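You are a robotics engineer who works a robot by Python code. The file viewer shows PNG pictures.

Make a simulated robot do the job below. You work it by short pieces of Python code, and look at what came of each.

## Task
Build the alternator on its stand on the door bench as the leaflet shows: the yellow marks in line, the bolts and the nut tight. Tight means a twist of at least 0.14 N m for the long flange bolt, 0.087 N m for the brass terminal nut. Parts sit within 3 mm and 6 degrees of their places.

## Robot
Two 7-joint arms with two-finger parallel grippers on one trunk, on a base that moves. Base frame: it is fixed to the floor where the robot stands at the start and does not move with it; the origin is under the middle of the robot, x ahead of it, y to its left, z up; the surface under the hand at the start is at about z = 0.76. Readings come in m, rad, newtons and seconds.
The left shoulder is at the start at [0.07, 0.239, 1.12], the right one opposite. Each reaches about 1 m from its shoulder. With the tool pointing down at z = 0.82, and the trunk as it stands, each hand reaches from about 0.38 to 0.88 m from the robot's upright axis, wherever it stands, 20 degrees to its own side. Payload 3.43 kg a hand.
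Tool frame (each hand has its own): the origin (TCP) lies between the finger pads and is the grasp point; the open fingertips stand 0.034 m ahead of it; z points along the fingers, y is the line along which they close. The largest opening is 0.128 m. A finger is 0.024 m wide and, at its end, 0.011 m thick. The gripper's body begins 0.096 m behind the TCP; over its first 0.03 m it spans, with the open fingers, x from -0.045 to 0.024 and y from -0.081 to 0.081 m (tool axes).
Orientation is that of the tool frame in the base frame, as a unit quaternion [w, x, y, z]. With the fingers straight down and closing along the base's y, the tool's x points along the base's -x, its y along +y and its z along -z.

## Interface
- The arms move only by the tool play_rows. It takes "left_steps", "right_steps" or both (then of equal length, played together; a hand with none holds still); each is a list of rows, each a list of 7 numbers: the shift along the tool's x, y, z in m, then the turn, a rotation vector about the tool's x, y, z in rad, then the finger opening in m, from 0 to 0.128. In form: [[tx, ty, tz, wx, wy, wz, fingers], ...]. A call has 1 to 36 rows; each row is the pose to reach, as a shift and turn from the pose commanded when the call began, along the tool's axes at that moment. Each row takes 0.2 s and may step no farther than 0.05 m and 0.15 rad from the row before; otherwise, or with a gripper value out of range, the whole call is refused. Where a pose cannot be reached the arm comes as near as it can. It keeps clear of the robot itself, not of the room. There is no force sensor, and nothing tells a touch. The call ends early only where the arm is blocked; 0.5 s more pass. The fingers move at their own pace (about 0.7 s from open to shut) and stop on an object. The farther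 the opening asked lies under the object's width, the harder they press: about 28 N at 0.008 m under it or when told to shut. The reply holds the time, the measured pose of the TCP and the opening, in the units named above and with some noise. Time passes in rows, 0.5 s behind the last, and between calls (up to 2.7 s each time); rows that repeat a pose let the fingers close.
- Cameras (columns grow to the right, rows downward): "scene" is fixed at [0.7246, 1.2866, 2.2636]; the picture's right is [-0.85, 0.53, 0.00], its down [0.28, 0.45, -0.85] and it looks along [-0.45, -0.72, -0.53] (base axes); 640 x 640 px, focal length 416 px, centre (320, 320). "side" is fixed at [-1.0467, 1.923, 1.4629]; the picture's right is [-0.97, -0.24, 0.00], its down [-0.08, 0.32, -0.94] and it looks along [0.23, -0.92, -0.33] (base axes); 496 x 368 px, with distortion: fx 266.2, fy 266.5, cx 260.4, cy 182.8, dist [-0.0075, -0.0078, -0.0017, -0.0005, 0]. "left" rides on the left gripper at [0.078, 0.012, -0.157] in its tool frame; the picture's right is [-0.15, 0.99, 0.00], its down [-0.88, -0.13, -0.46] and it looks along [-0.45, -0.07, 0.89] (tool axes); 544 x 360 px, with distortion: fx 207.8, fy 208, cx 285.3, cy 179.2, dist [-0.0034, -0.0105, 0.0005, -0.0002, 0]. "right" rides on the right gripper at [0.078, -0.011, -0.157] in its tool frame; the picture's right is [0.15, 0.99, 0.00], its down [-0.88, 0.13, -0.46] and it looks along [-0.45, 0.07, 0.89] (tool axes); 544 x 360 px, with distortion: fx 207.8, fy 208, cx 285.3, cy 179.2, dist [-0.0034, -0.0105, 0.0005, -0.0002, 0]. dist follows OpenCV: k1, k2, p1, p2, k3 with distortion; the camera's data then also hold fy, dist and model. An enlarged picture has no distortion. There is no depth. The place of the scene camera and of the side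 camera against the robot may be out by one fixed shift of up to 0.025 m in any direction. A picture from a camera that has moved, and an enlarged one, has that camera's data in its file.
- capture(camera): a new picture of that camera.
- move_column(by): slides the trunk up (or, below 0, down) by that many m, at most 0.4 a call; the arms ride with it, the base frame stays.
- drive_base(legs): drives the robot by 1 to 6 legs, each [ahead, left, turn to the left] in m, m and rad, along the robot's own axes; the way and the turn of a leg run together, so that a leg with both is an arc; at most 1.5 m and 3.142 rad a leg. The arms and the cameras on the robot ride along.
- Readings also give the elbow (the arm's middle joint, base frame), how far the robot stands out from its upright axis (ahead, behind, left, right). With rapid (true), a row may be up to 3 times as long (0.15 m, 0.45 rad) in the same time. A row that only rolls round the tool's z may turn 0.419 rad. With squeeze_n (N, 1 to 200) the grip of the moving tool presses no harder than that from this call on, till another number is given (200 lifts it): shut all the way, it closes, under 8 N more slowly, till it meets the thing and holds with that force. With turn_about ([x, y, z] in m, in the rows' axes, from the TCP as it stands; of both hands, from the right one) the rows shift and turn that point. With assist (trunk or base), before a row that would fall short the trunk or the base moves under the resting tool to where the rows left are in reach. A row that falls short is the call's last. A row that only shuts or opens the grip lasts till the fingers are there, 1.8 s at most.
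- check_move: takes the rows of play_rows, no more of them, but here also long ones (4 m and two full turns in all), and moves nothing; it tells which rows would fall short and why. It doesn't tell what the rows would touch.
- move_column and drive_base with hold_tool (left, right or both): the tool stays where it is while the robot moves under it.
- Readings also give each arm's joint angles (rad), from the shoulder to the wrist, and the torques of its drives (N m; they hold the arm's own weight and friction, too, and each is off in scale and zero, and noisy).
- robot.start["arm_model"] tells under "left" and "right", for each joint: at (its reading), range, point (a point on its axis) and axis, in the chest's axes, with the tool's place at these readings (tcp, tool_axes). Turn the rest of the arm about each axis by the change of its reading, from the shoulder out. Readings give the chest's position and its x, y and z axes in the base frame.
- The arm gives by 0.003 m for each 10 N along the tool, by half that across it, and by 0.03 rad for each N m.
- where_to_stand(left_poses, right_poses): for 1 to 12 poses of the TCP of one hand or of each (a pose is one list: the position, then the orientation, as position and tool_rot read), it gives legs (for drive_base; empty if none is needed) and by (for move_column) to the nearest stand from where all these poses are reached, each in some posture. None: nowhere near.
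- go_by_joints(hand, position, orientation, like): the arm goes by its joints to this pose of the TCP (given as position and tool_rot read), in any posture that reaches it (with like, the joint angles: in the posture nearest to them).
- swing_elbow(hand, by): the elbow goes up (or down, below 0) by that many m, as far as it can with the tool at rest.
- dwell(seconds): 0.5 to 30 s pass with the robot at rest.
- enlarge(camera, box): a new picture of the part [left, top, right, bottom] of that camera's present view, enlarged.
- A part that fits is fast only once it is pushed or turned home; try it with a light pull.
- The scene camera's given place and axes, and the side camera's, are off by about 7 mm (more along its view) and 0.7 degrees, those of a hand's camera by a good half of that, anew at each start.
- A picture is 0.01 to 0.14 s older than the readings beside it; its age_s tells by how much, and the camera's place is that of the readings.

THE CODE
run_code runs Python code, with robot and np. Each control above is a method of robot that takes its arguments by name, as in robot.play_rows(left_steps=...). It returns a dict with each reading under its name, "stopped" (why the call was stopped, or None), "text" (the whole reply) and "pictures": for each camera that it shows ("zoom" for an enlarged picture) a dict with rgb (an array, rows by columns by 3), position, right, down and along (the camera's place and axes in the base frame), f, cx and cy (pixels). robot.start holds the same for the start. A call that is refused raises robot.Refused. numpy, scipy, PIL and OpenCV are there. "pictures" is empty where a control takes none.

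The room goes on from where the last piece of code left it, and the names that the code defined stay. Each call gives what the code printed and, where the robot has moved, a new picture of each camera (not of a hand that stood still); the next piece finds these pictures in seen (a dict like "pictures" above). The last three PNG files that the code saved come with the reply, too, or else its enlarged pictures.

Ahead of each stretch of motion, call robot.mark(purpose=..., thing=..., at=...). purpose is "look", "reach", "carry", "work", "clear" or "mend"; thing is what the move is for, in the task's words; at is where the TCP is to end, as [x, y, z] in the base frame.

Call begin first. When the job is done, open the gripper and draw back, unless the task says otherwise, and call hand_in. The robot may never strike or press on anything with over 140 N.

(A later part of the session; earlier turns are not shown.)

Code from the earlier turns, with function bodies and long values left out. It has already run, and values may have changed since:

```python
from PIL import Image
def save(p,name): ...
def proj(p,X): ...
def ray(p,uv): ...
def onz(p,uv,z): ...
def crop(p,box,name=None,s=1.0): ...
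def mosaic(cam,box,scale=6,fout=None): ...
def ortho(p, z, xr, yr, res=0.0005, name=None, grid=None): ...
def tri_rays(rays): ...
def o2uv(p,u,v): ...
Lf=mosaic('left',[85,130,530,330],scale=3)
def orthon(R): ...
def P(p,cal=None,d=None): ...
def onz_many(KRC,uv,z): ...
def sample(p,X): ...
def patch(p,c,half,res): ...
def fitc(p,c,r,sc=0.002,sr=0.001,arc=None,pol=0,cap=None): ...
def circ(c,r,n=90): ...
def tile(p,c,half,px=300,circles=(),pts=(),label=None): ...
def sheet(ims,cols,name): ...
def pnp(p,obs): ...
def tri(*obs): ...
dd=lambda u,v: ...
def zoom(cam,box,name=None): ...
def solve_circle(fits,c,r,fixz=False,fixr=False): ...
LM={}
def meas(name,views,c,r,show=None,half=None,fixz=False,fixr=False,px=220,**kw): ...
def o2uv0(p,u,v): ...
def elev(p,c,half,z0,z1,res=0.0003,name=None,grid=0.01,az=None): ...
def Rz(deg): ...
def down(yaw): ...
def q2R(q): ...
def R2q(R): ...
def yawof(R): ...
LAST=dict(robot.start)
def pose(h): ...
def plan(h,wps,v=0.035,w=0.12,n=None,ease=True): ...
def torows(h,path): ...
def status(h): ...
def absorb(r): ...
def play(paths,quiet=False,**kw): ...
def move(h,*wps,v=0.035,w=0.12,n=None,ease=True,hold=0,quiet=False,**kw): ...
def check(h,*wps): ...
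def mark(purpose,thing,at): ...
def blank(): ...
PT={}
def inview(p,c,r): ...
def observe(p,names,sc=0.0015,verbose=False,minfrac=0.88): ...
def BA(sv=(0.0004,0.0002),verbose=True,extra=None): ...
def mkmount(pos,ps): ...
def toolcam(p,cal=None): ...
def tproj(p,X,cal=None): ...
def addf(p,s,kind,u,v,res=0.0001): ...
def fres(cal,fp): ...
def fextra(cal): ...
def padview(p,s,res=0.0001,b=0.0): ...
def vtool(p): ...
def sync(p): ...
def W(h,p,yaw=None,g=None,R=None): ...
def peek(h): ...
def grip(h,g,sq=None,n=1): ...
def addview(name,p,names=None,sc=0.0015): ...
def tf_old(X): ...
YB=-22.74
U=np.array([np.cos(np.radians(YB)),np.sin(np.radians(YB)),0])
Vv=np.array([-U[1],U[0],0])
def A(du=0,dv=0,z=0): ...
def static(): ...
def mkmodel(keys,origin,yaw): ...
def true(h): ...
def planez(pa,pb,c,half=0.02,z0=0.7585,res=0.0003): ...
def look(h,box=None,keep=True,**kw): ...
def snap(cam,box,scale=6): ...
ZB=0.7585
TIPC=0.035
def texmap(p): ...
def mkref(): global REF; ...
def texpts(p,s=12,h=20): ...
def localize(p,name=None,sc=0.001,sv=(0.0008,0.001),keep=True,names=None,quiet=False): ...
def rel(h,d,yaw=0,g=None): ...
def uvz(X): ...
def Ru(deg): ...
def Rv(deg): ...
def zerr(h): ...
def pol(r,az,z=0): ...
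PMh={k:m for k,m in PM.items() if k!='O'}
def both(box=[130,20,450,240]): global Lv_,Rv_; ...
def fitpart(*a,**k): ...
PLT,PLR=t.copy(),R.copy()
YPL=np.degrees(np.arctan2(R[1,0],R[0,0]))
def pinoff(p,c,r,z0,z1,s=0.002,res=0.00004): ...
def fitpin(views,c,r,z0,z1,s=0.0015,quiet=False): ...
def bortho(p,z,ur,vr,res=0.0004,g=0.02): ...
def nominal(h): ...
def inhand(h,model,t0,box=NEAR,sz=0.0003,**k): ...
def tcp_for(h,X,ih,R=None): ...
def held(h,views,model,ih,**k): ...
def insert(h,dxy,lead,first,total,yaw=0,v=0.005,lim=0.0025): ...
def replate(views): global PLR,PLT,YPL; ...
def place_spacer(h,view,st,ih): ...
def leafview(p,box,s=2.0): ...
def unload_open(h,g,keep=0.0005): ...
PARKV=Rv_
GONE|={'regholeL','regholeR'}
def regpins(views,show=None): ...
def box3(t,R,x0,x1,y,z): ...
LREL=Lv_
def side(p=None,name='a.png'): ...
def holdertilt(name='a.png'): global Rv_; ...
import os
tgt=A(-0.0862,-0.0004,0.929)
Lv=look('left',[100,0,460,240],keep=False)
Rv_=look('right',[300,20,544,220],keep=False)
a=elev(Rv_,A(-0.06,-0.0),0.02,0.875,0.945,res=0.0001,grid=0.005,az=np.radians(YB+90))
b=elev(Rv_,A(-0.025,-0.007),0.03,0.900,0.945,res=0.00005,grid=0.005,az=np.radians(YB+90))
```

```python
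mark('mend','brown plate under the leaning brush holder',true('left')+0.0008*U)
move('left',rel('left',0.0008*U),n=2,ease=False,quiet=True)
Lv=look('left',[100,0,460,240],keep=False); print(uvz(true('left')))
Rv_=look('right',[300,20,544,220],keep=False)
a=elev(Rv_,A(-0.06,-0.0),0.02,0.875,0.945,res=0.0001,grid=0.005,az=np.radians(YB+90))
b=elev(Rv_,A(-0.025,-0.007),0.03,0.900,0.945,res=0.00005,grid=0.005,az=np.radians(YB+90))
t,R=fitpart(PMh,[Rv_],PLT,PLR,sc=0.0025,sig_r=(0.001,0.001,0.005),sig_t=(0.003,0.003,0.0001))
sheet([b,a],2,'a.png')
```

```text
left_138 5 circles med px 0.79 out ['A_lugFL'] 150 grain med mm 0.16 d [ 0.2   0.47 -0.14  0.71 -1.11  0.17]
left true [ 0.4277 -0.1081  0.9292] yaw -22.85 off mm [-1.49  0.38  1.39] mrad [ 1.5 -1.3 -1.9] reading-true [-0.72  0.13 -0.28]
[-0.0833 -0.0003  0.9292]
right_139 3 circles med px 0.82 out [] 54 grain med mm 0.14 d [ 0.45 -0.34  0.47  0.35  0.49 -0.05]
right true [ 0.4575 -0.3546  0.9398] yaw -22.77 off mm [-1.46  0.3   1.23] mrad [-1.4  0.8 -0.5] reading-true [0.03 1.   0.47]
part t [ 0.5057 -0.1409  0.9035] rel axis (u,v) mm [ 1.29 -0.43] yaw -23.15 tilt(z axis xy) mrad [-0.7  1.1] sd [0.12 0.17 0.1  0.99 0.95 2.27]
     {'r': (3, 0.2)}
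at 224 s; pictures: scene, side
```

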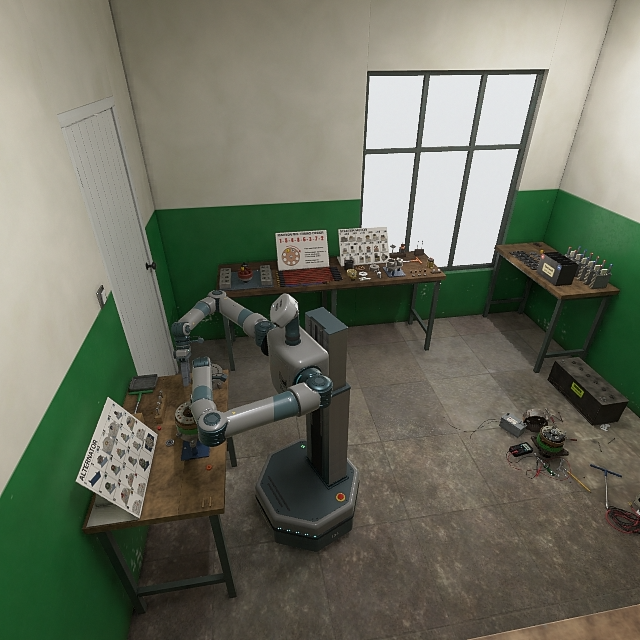

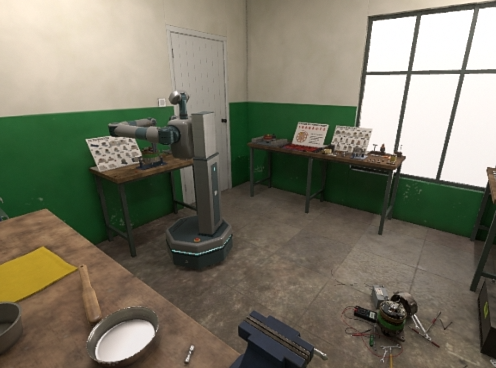

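View /workdir/runs/start0/a.png

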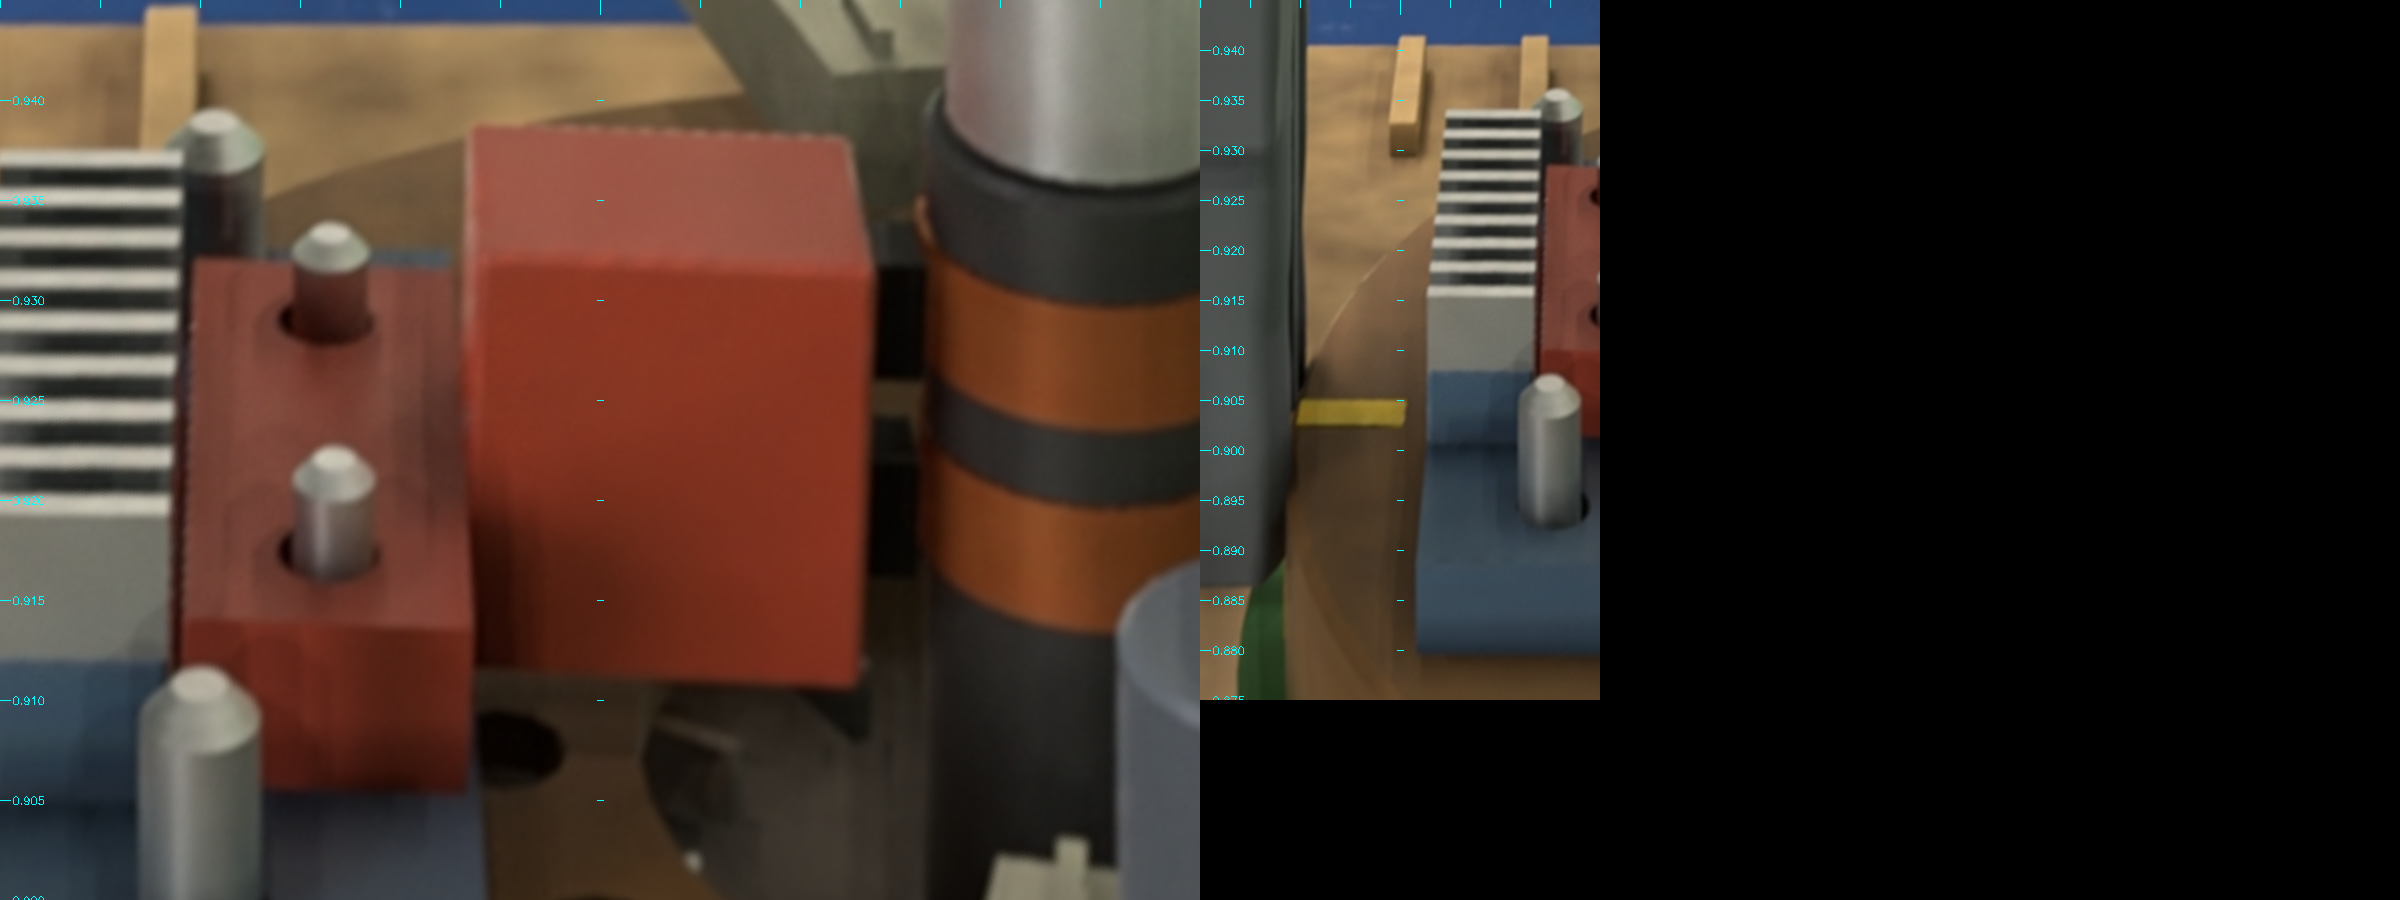

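```python
PLT=t.copy()
print(len(os.listdir('pics')), sorted(os.listdir('pics'))[:40])
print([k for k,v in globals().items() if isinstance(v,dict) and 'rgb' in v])
z=robot.enlarge(camera='scene',box=[60,385,180,530])['pictures']['zoom']; print(z['rgb'].shape)
Image.fromarray(z['rgb']).save('b.png')
```

```text
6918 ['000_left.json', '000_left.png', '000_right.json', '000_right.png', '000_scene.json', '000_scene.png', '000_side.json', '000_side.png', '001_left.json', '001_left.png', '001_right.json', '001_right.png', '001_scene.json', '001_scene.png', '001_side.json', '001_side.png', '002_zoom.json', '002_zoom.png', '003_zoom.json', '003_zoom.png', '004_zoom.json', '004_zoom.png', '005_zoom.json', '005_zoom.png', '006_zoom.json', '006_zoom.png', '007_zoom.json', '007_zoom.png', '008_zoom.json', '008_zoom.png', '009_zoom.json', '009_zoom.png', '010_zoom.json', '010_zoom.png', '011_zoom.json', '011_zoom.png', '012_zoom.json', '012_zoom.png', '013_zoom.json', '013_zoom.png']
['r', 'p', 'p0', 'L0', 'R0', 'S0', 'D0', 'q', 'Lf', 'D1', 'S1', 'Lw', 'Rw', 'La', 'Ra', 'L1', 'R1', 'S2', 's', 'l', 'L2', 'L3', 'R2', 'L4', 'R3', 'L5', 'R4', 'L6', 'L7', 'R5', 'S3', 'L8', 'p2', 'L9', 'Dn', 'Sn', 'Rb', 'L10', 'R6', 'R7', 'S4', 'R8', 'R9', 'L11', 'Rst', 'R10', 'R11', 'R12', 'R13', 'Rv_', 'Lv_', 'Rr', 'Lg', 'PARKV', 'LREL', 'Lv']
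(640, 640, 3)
at 224 s; pictures: b.png
```

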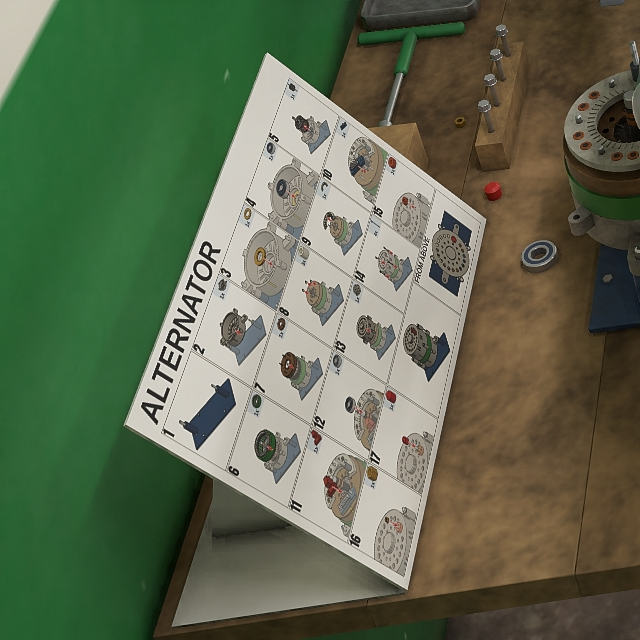

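```python
def leaf(p,vr=(-0.04,0.40),zr=(0.76,0.95),res=0.00024):
    s=np.hypot(1,0.59)
    Vg,Zg=np.meshgrid(np.arange(vr[1],vr[0],-res),np.arange(zr[1],zr[0],-res/s))
    X=A()+(0.182+0.59*(Zg-0.764))[...,None]*U+Vg[...,None]*Vv+Zg[...,None]*np.array([0,0,1.])
    return np.clip(sample(p,X),0,255).astype(np.uint8)
for n in ['Lf','Lw','La','L0','L1']:
    p=globals()[n]; print(n,p['rgb'].shape,p.get('cam'),p.get('position'))
Image.fromarray(leaf(Lf)).save('b.png')
```

```text
Lf (627, 1388, 3) left [0.4458 0.0075 1.2643]
Lw (358, 544, 3) left [0.4458 0.0075 1.2643]
La (753, 573, 3) left [0.4458 0.0075 1.2643]
L0 (1798, 2785, 3) left [0.4458 0.0075 1.2643]
L1 (1691, 2798, 3) left [0.627  0.1165 1.0238]
at 224 s; pictures: b.png
```

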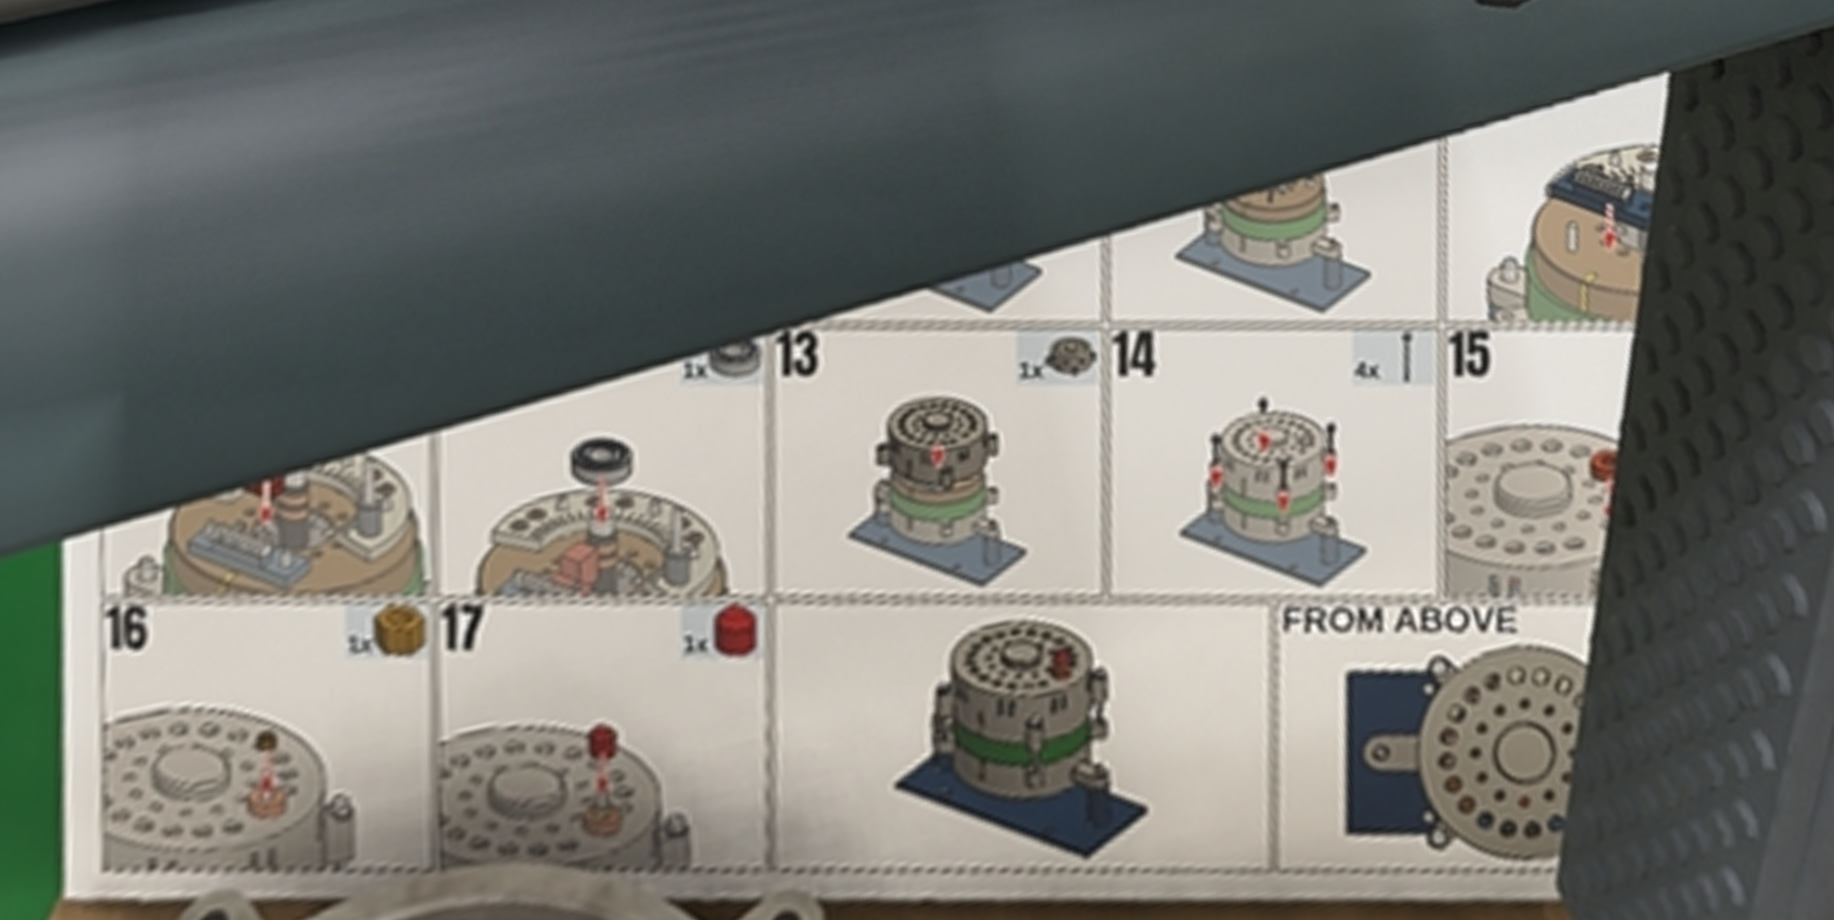

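```python
cb=PT['smallbearI']['c'].copy(); print(PT['smallbearI'],uvz(cb))
nominal('left')
g=np.r_[cb[:2],ZB+0.002+TIPC]
mark('reach','small bearing',g)
move('left',W('left',A(-0.092,0.001,0.95),YB,0.01),W('left',A(-0.05,0.022,1.005),YB,0.035),W('left',A(0.07,0.026,1.0),YB,0.048),W('left',np.r_[cb[:2],0.93],YB,0.048),W('left',np.r_[cb[:2],0.85],YB,0.048),W('left',g,YB,0.048),v=0.038)
Lv=look('left',[100,0,460,240],keep=False); print(uvz(true('left')), uvz(g))
im=holdertilt('b.png')
z=robot.enlarge(camera='scene',box=[140,410,190,460])['pictures']['zoom']; Image.fromarray(z['rgb']).save('c.png')
```

```text
{'c': array([ 0.6249, -0.1629,  0.769 ]), 'r': np.float64(0.007518131817088509)} [0.1198 0.0254 0.769 ]
left p [ 0.6241 -0.1639  0.7937] yaw -23.0 err mm [-1.6 -0.4  0. ] mrad [-0.4 -2.  -3.8] g 0.0474 
   q [ 1.44 -0.14 -1.63  1.11 -1.67  1.48 -2.28] tau [29.67, -2.09, 8.97, -0.15, 0.08, 0.07, 0.04] elbow [0.4829, 0.1473, 1.0665]
left_140 0 circles med px 0.00 out [] 7 grain med mm 0.12 d [-0.09  0.14 -0.03 -0.58 -0.38  0.66]
left true [ 0.6245 -0.1639  0.7935] yaw -22.91 off mm [-1.2  -0.44 -0.18] mrad [-0.2 -2.5 -3. ] reading-true [-0.43  0.03  0.18]
[0.1198 0.0243 0.7935] [0.1198 0.0254 0.7955]
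right_141 3 circles med px 0.42 out [] 31 grain med mm 0.17 d [ 0.29 -0.76  0.7   0.1   0.68 -0.23]
right true [ 0.4575 -0.3551  0.9399] yaw -22.76 off mm [-1.39 -0.16  1.26] mrad [-1.   0.9 -0.2] reading-true [0.06 1.26 0.24]
at 228 s; pictures: scene, left, side, a.png, b.png, c.png
```

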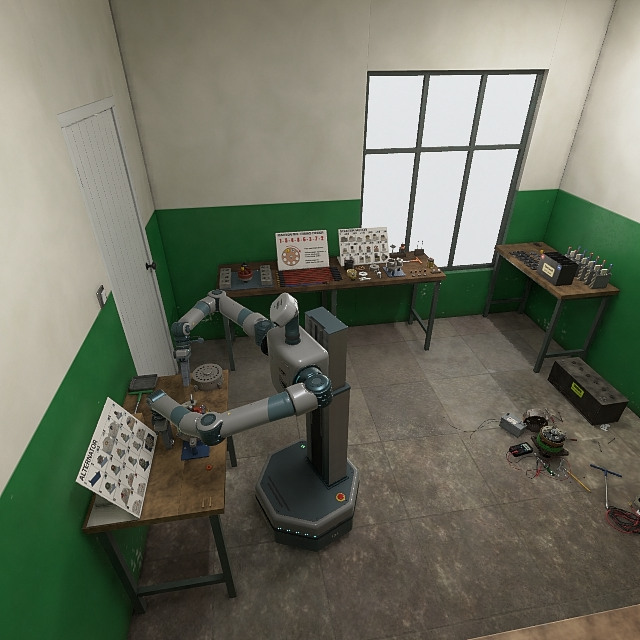

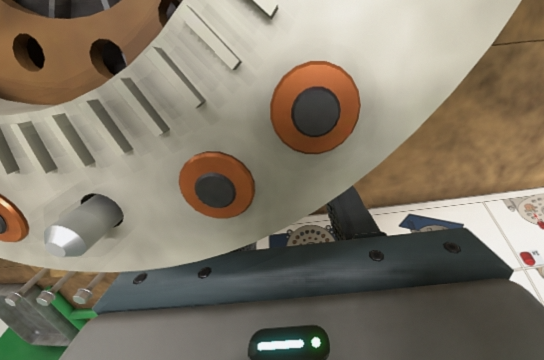

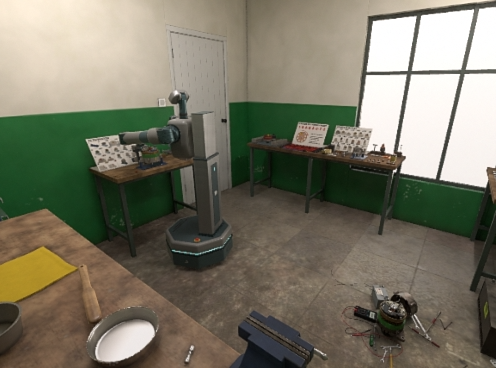

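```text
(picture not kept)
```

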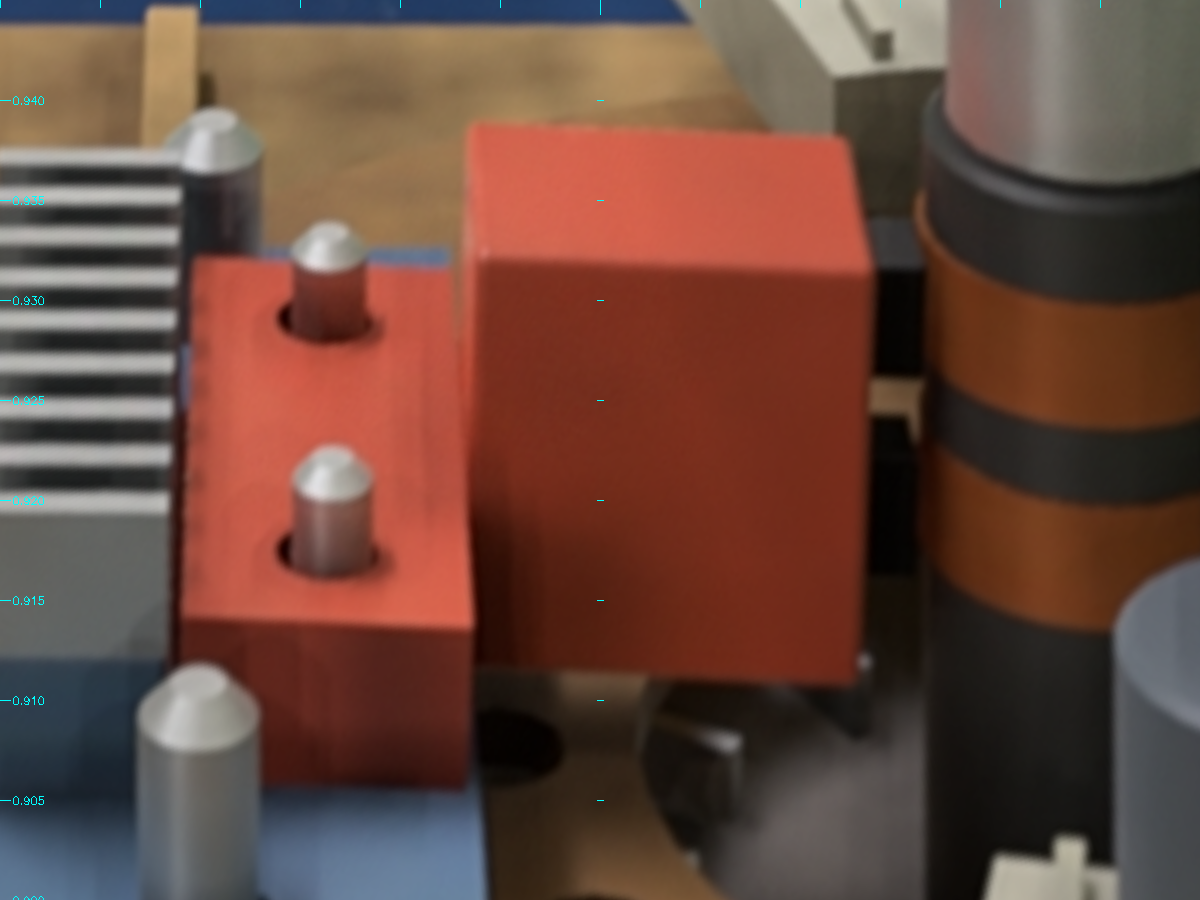

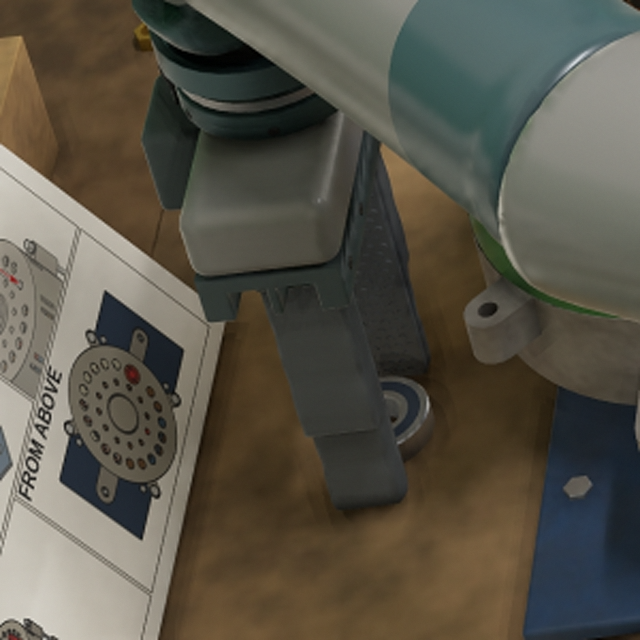

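```python
mark('reach','small bearing',g)
play({'left':[rel('left',[0.0003,0.0007,0.001],g=0.04)]},quiet=True)
grip('left',0.0,sq=200)
GONE.add('smallbearI')
print(LAST['left_position'])
if 0.03<LAST['left_gripper_width']<0.037:
    nominal('left')
    tg=A(0,0,0.995)
    mark('carry','small bearing',tg)
    move('left',W('left',np.r_[cb[:2],0.86]),W('left',np.r_[cb[:2],0.95]),W('left',A(0.08,0.018,1.0)),W('left',A(0.02,0.003,1.003)),W('left',tg),v=0.036)
    SBM={'I':(np.array([0,0,0.]),0.0076)}
    Lv=look('left',[160,40,420,220],keep=False)
    Rv_=look('right',[300,20,544,220],keep=False)
    a=elev(Rv_,A(0,0),0.04,0.92,0.99,res=0.0001,grid=0.005,az=np.radians(YB+90))
    b=bortho(Lv,0.969,(-0.035,0.035),(-0.035,0.035),res=0.0001,g=0.01)
    sheet([a,b],2,'b.png')
```

```text
left opening 0.034 t 228.7
[0.6254, -0.1623, 0.7969]
left p [ 0.5031 -0.1406  0.9945] yaw -23.0 err mm [-2.4  0.   1.3] mrad [ 2.  -0.4 -3.8] g 0.0340 
   q [ 1.71 -0.03 -1.43  1.6  -1.43  1.7  -1.9 ] tau [26.64, -0.42, 10.3, -1.79, 0.11, 0.03, -0.05] elbow [0.4936, 0.1967, 1.1873]
left_142 5 circles med px 0.83 out [] 121 grain med mm 0.20 d [ 0.11  0.15 -1.14  0.02  0.32  1.16]
left true [ 0.5049 -0.1413  0.9947] yaw -22.88 off mm [-0.58 -0.69  1.53] mrad [ 0.3 -0.4 -2.4] reading-true [-1.77  0.74 -0.23]
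right_143 3 circles med px 0.83 out [] 67 grain med mm 0.16 d [ 0.08 -0.8   0.15  0.04  0.62  0.03]
right true [ 0.4577 -0.355   0.9396] yaw -22.79 off mm [-1.25 -0.09  0.98] mrad [-0.6  1.4 -0.4] reading-true [0.02 1.19 0.52]
at 231 s; pictures: scene, left, side, a.png, b.png
```

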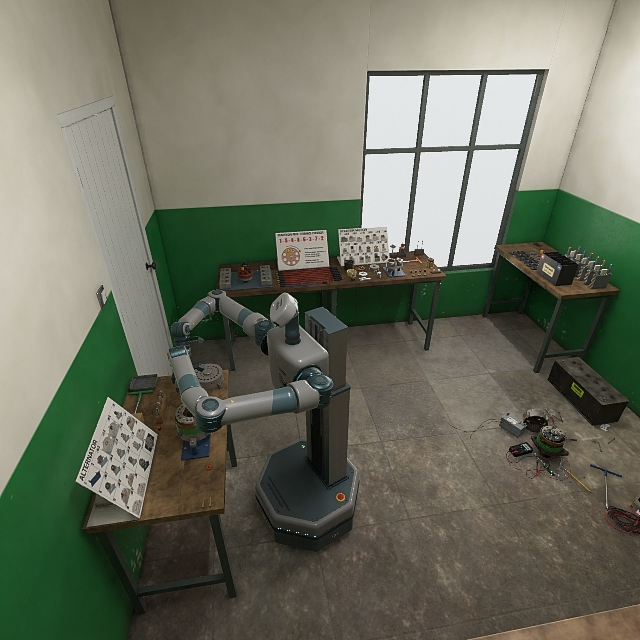

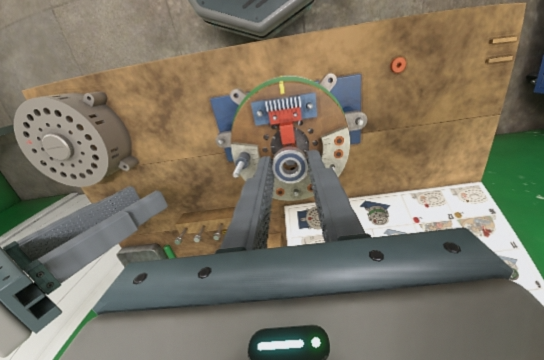

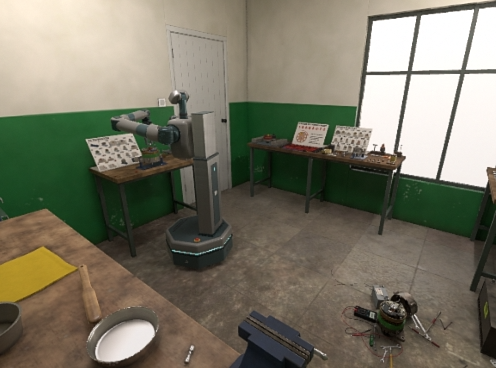

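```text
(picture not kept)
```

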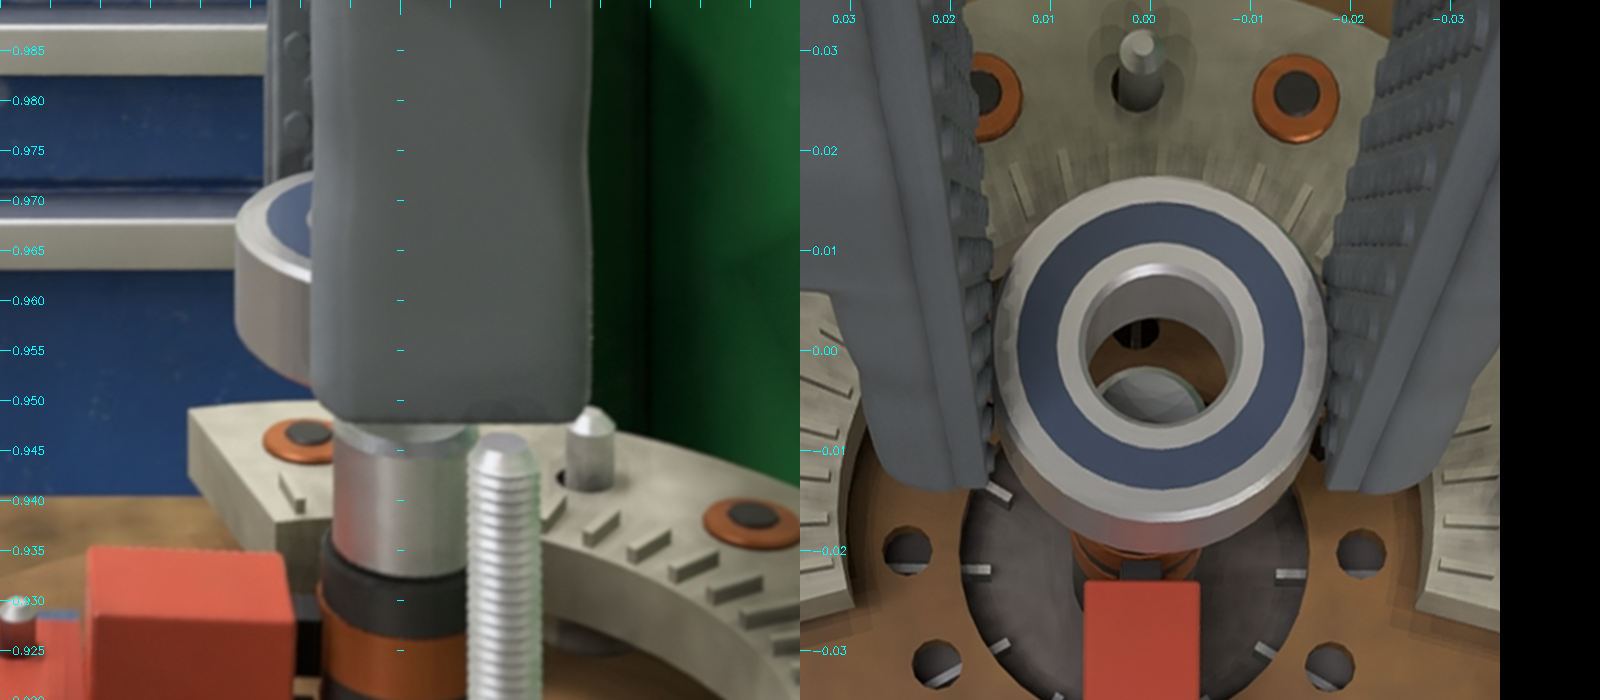

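```python
show=[]
c0=A(0.0005,-0.001,0.9685)
for nm,r in (('sbO',0.0144),('sbI',0.0103)):
    meas(nm,[Lv],c0,r,show,sc=0.0015,sr=0.0005)
print(uvz(LM['sbO']['c']),uvz(LM['sbI']['c']))
sp=fitpin([Rv_],A(0,0,0.94),0.0075,0.938,0.944); print(uvz(np.r_[sp,0]))
# bearing's outer edge seen from the right camera
a=elev(Rv_,A(0,0),0.022,0.93,0.975,res=0.00005,grid=0.005)
sheet([a]+show,3,'b.png')
```

```text
sbO        [ 0.5049 -0.1413  0.9685] r=14.40 (-0.00 -0.00 r14.40 f1.0)
sbI        [ 0.5049 -0.1413  0.9685] r=10.37 (-0.00 0.00 r10.37 f1.0)
[ 0.0007 -0.001   0.9685] [ 0.0007 -0.001   0.9685]
pin d mm [ 0.46 -0.28] [(np.float64(0.54), 'r7.22', 5.9)]
[ 0.0005 -0.0001  0.    ]
at 231 s; pictures: none, as the robot has not moved
```

```python
print(LREL['cam'],uvz(LREL['position']))
show=[]
a=bortho(LREL,0.948,(-0.015,0.015),(-0.015,0.015),res=0.00005,g=0.005)
b=elev(LREL,A(0,0),0.015,0.925,0.955,res=0.00005,grid=0.005)
c=elev(Rv_,A(0,0),0.015,0.925,0.955,res=0.00005,grid=0.005)
sp=fitpin([LREL],A(0,0,0.94),0.0074,0.937,0.942); print(uvz(np.r_[sp,0]))
sp=fitpin([LREL,PARKV],A(0,0,0.94),0.0074,0.937,0.942); print(uvz(np.r_[sp,0]))
d=elev(Rv_,A(0,0),0.022,0.945,0.975,res=0.00005,grid=0.005)
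sheet([a,b,c],3,'b.png'); Image.fromarray(d).save('c.png')
```

```text
left [-0.1244  0.012   1.0953]
pin d mm [-0.14 -0.29] [(np.float64(0.32), 'r7.30', 23.6)]
[-0.     -0.0003  0.    ]
pin d mm [ 0.34 -0.52] [(np.float64(0.32), 'r7.30', 23.6), (np.float64(0.56), 'r7.46', 6.7)]
[ 0.0005 -0.0004  0.    ]
at 231 s; pictures: b.png, c.png
```

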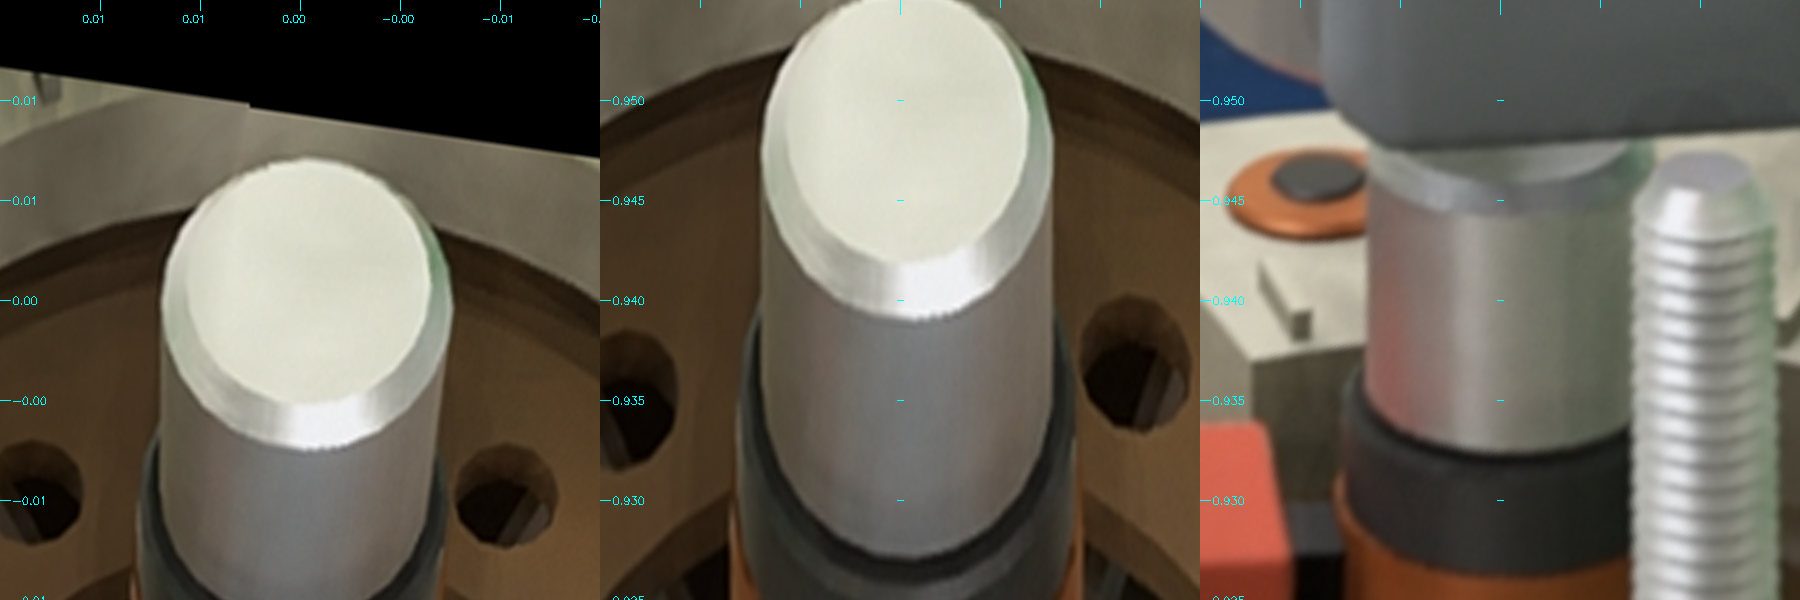

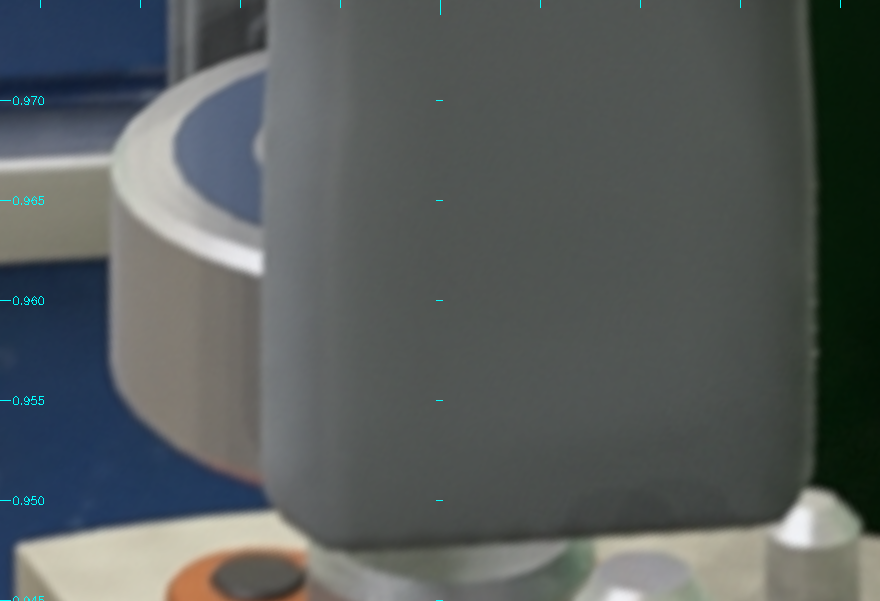

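```python
d=-0.00045*U+0.0006*Vv
mark('carry','small bearing',true('left')+d+[0,0,-0.0216])
ok=insert('left',d[:2],0.005,0.014,0.0216); print(ok)
Lv=look('left',[160,40,420,220],keep=False); print(uvz(true('left')))
Rv_=look('right',[300,20,544,220],keep=False)
a=elev(Rv_,A(-0.008,0),0.028,0.915,0.965,res=0.00006,grid=0.005,az=np.radians(YB+90))
b=bortho(Lv,0.946,(-0.025,0.025),(-0.025,0.025),res=0.00006,g=0.01)
sheet([a,b],2,'a.png')
```

```text
stage 1 lag mm 0.9
stage 2 lag mm 2.9
True
left_144 5 circles med px 0.68 out ['A_lugFL'] 107 grain med mm 0.19 d [-0.16  0.43 -0.43 -0.76 -1.03  0.25]
left true [ 0.5042 -0.1399  0.9744] yaw -22.90 off mm [-1.09  0.04  2.82] mrad [-1.5 -2.3 -2.8] reading-true [-0.37  0.19  1.58]
[-0.0005 -0.      0.9744]
right_145 3 circles med px 0.71 out [] 68 grain med mm 0.17 d [-0.04 -0.79  0.15  0.07  0.69  0.06]
right true [ 0.4576 -0.3551  0.9397] yaw -22.79 off mm [-1.35 -0.19  1.12] mrad [-0.5  1.2 -0.5] reading-true [0.01 1.09 0.38]
at 233 s; pictures: scene, left, side, a.png
```

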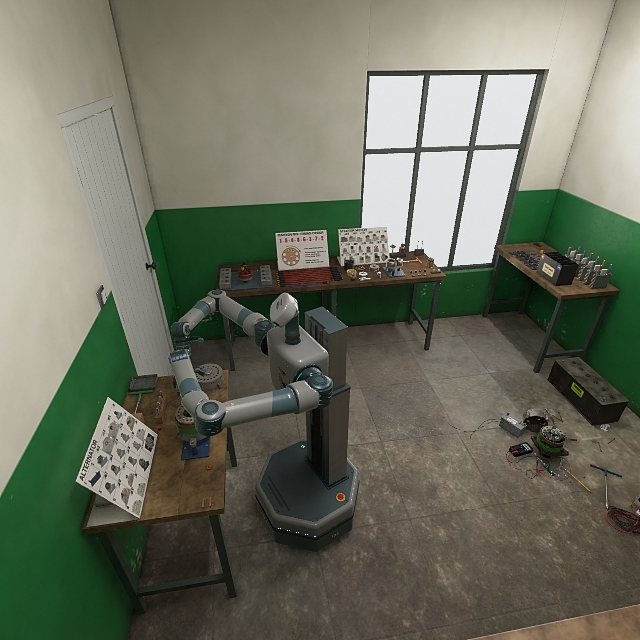

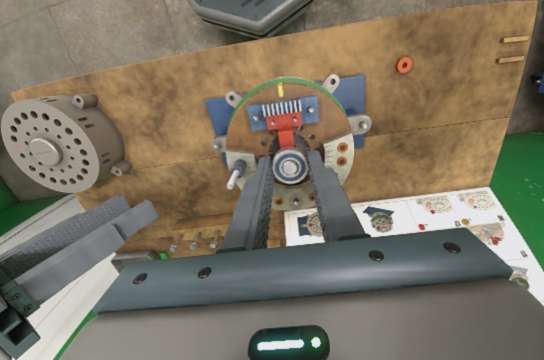

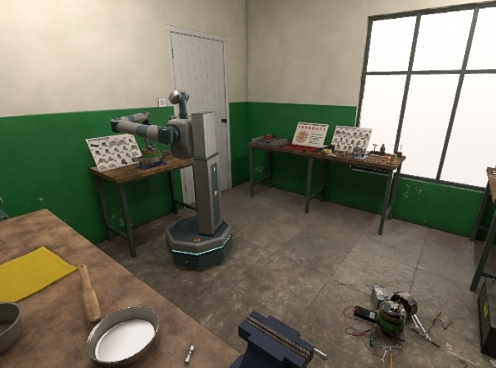

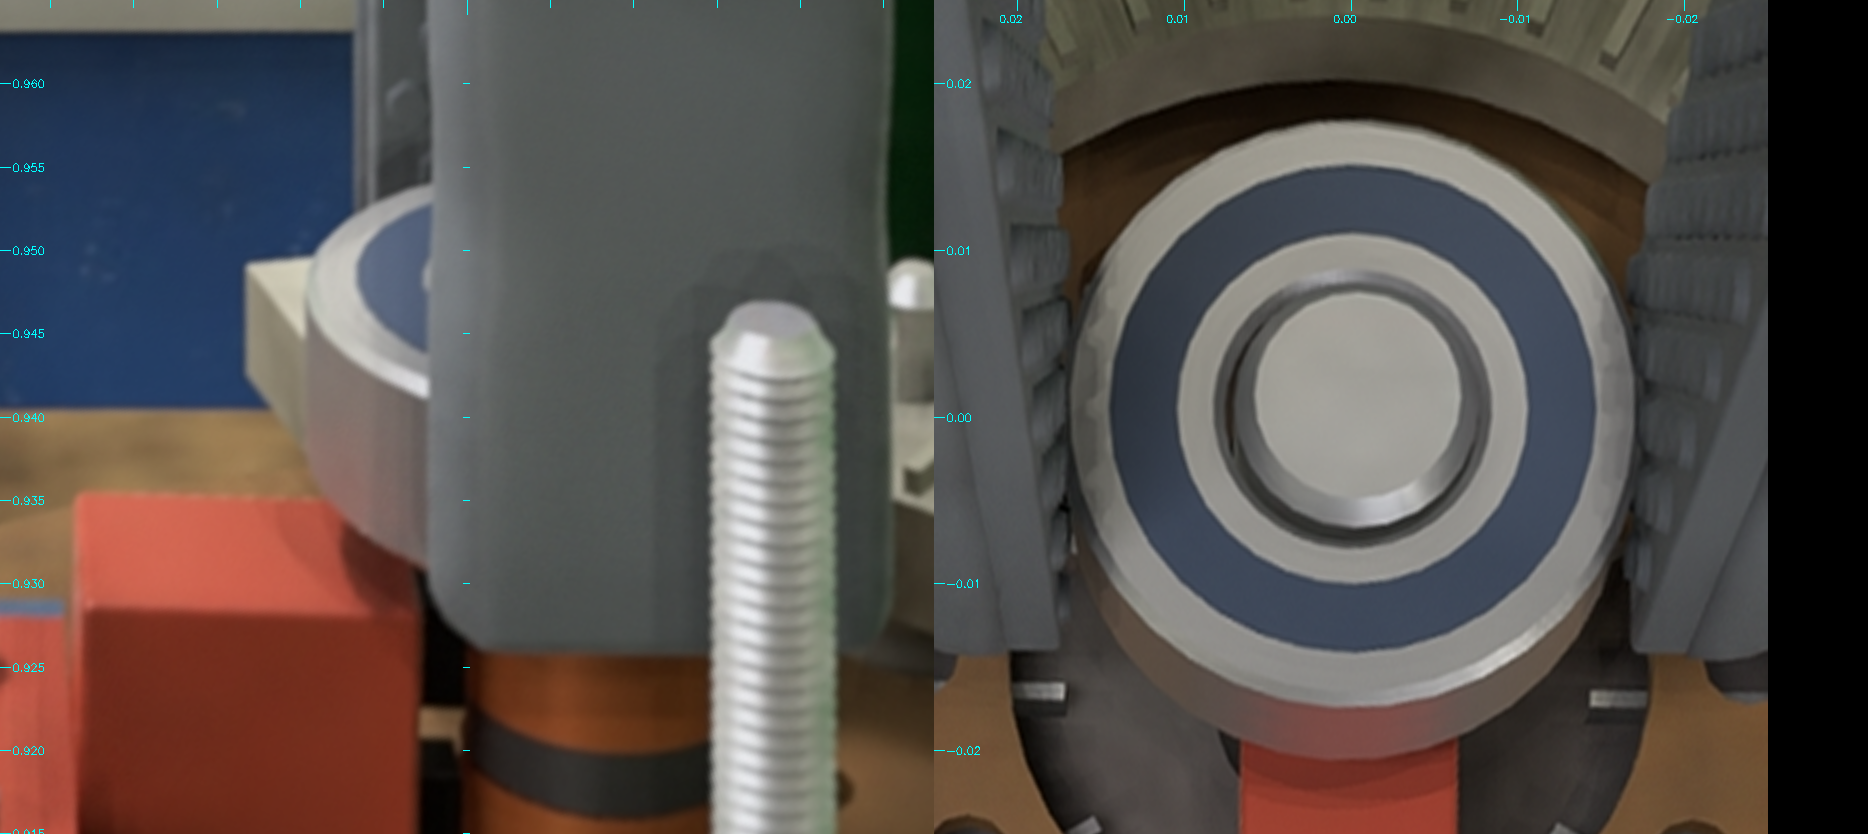

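```python
def sbtop(Lv,show=None):
    # bearing's seal ring and the shaft's end face from the left camera; apparent centres on the plane z=0.947
    c1,r1=meas('sbO',[Lv],A(0.0003,0,0.947),0.0144,show,sc=0.002,sr=0.0005)
    c2,r2=meas('shT',[Lv],A(0.0007,-0.0003,0.947),0.0061,show,sc=0.002,sr=0.0004)
    print('ring',np.round(uvz(c1)*1e3,2),'shaft end',np.round(uvz(c2)*1e3,2),'shaft end above ring mm %.2f'%((uvz(c2)[0]-uvz(c1)[0])*1e3/0.425))
sbtop(Lv)
z_rest=true('left')[2]
mark('work','small bearing',true('left')+[0,0,-0.001])
move('left',rel('left',[0,0,-0.011]),v=0.003,hold=1)
Lv=look('left',[160,40,420,220],keep=False); print(uvz(true('left'))); sbtop(Lv)
Rv_=look('right',[300,20,544,220],keep=False)
a=elev(Rv_,A(-0.008,0),0.028,0.915,0.965,res=0.00006,grid=0.005,az=np.radians(YB+90))
b=bortho(Lv,0.946,(-0.025,0.025),(-0.025,0.025),res=0.00006,g=0.01)
sheet([a,b],2,'a.png')
```

```text
sbO        [ 0.5047 -0.1401  0.947 ] r=14.50 (-0.00 -0.00 r14.50 f1.0)
shT        [ 0.5053 -0.1407  0.947 ] r=6.15 (0.00 0.00 r6.15 f0.9)
ring [  0.07  -0.05 947.  ] shaft end [  0.87  -0.35 947.  ] shaft end above ring mm 1.87
left p [ 0.5038 -0.1397  0.9713] yaw -23.0 err mm [-1.5  0.2 10.7] mrad [-2.7 -3.5 -3.8] g 0.0342 
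   q [ 1.68 -0.02 -1.46  1.62 -1.46  1.67 -1.89] tau [19.19, -0.59, 3.5, -1.01, 0.06, 0.4, -0.01] elbow [0.4977, 0.1964, 1.173]
left_146 5 circles med px 0.80 out ['A_lugFL'] 107 grain med mm 0.18 d [-0.49 -0.04 -0.23  0.23 -0.81 -0.72]
left true [ 0.5042 -0.14    0.9705] yaw -22.78 off mm [-1.1  -0.07  9.9 ] mrad [-4.8 -5.  -0.8] reading-true [-0.37  0.29  0.8 ]
[-0.0005 -0.0001  0.9705]
sbO        [ 0.5046 -0.1402  0.947 ] r=14.42 (-0.00 -0.00 r14.42 f1.0)
shT        [ 0.5054 -0.1406  0.947 ] r=6.14 (0.00 -0.00 r6.14 f0.9)
ring [ -0.01  -0.16 947.  ] shaft end [  0.87  -0.24 947.  ] shaft end above ring mm 2.06
right_147 3 circles med px 0.77 out [] 67 grain med mm 0.15 d [ 0.01 -0.89  0.32  0.05  0.69 -0.05]
right true [ 0.4571 -0.3548  0.9396] yaw -22.77 off mm [-1.78  0.08  1.02] mrad [-0.7  0.9 -0.2] reading-true [-0.05  1.22  0.48]
at 235 s; pictures: scene, left, side, a.png
```

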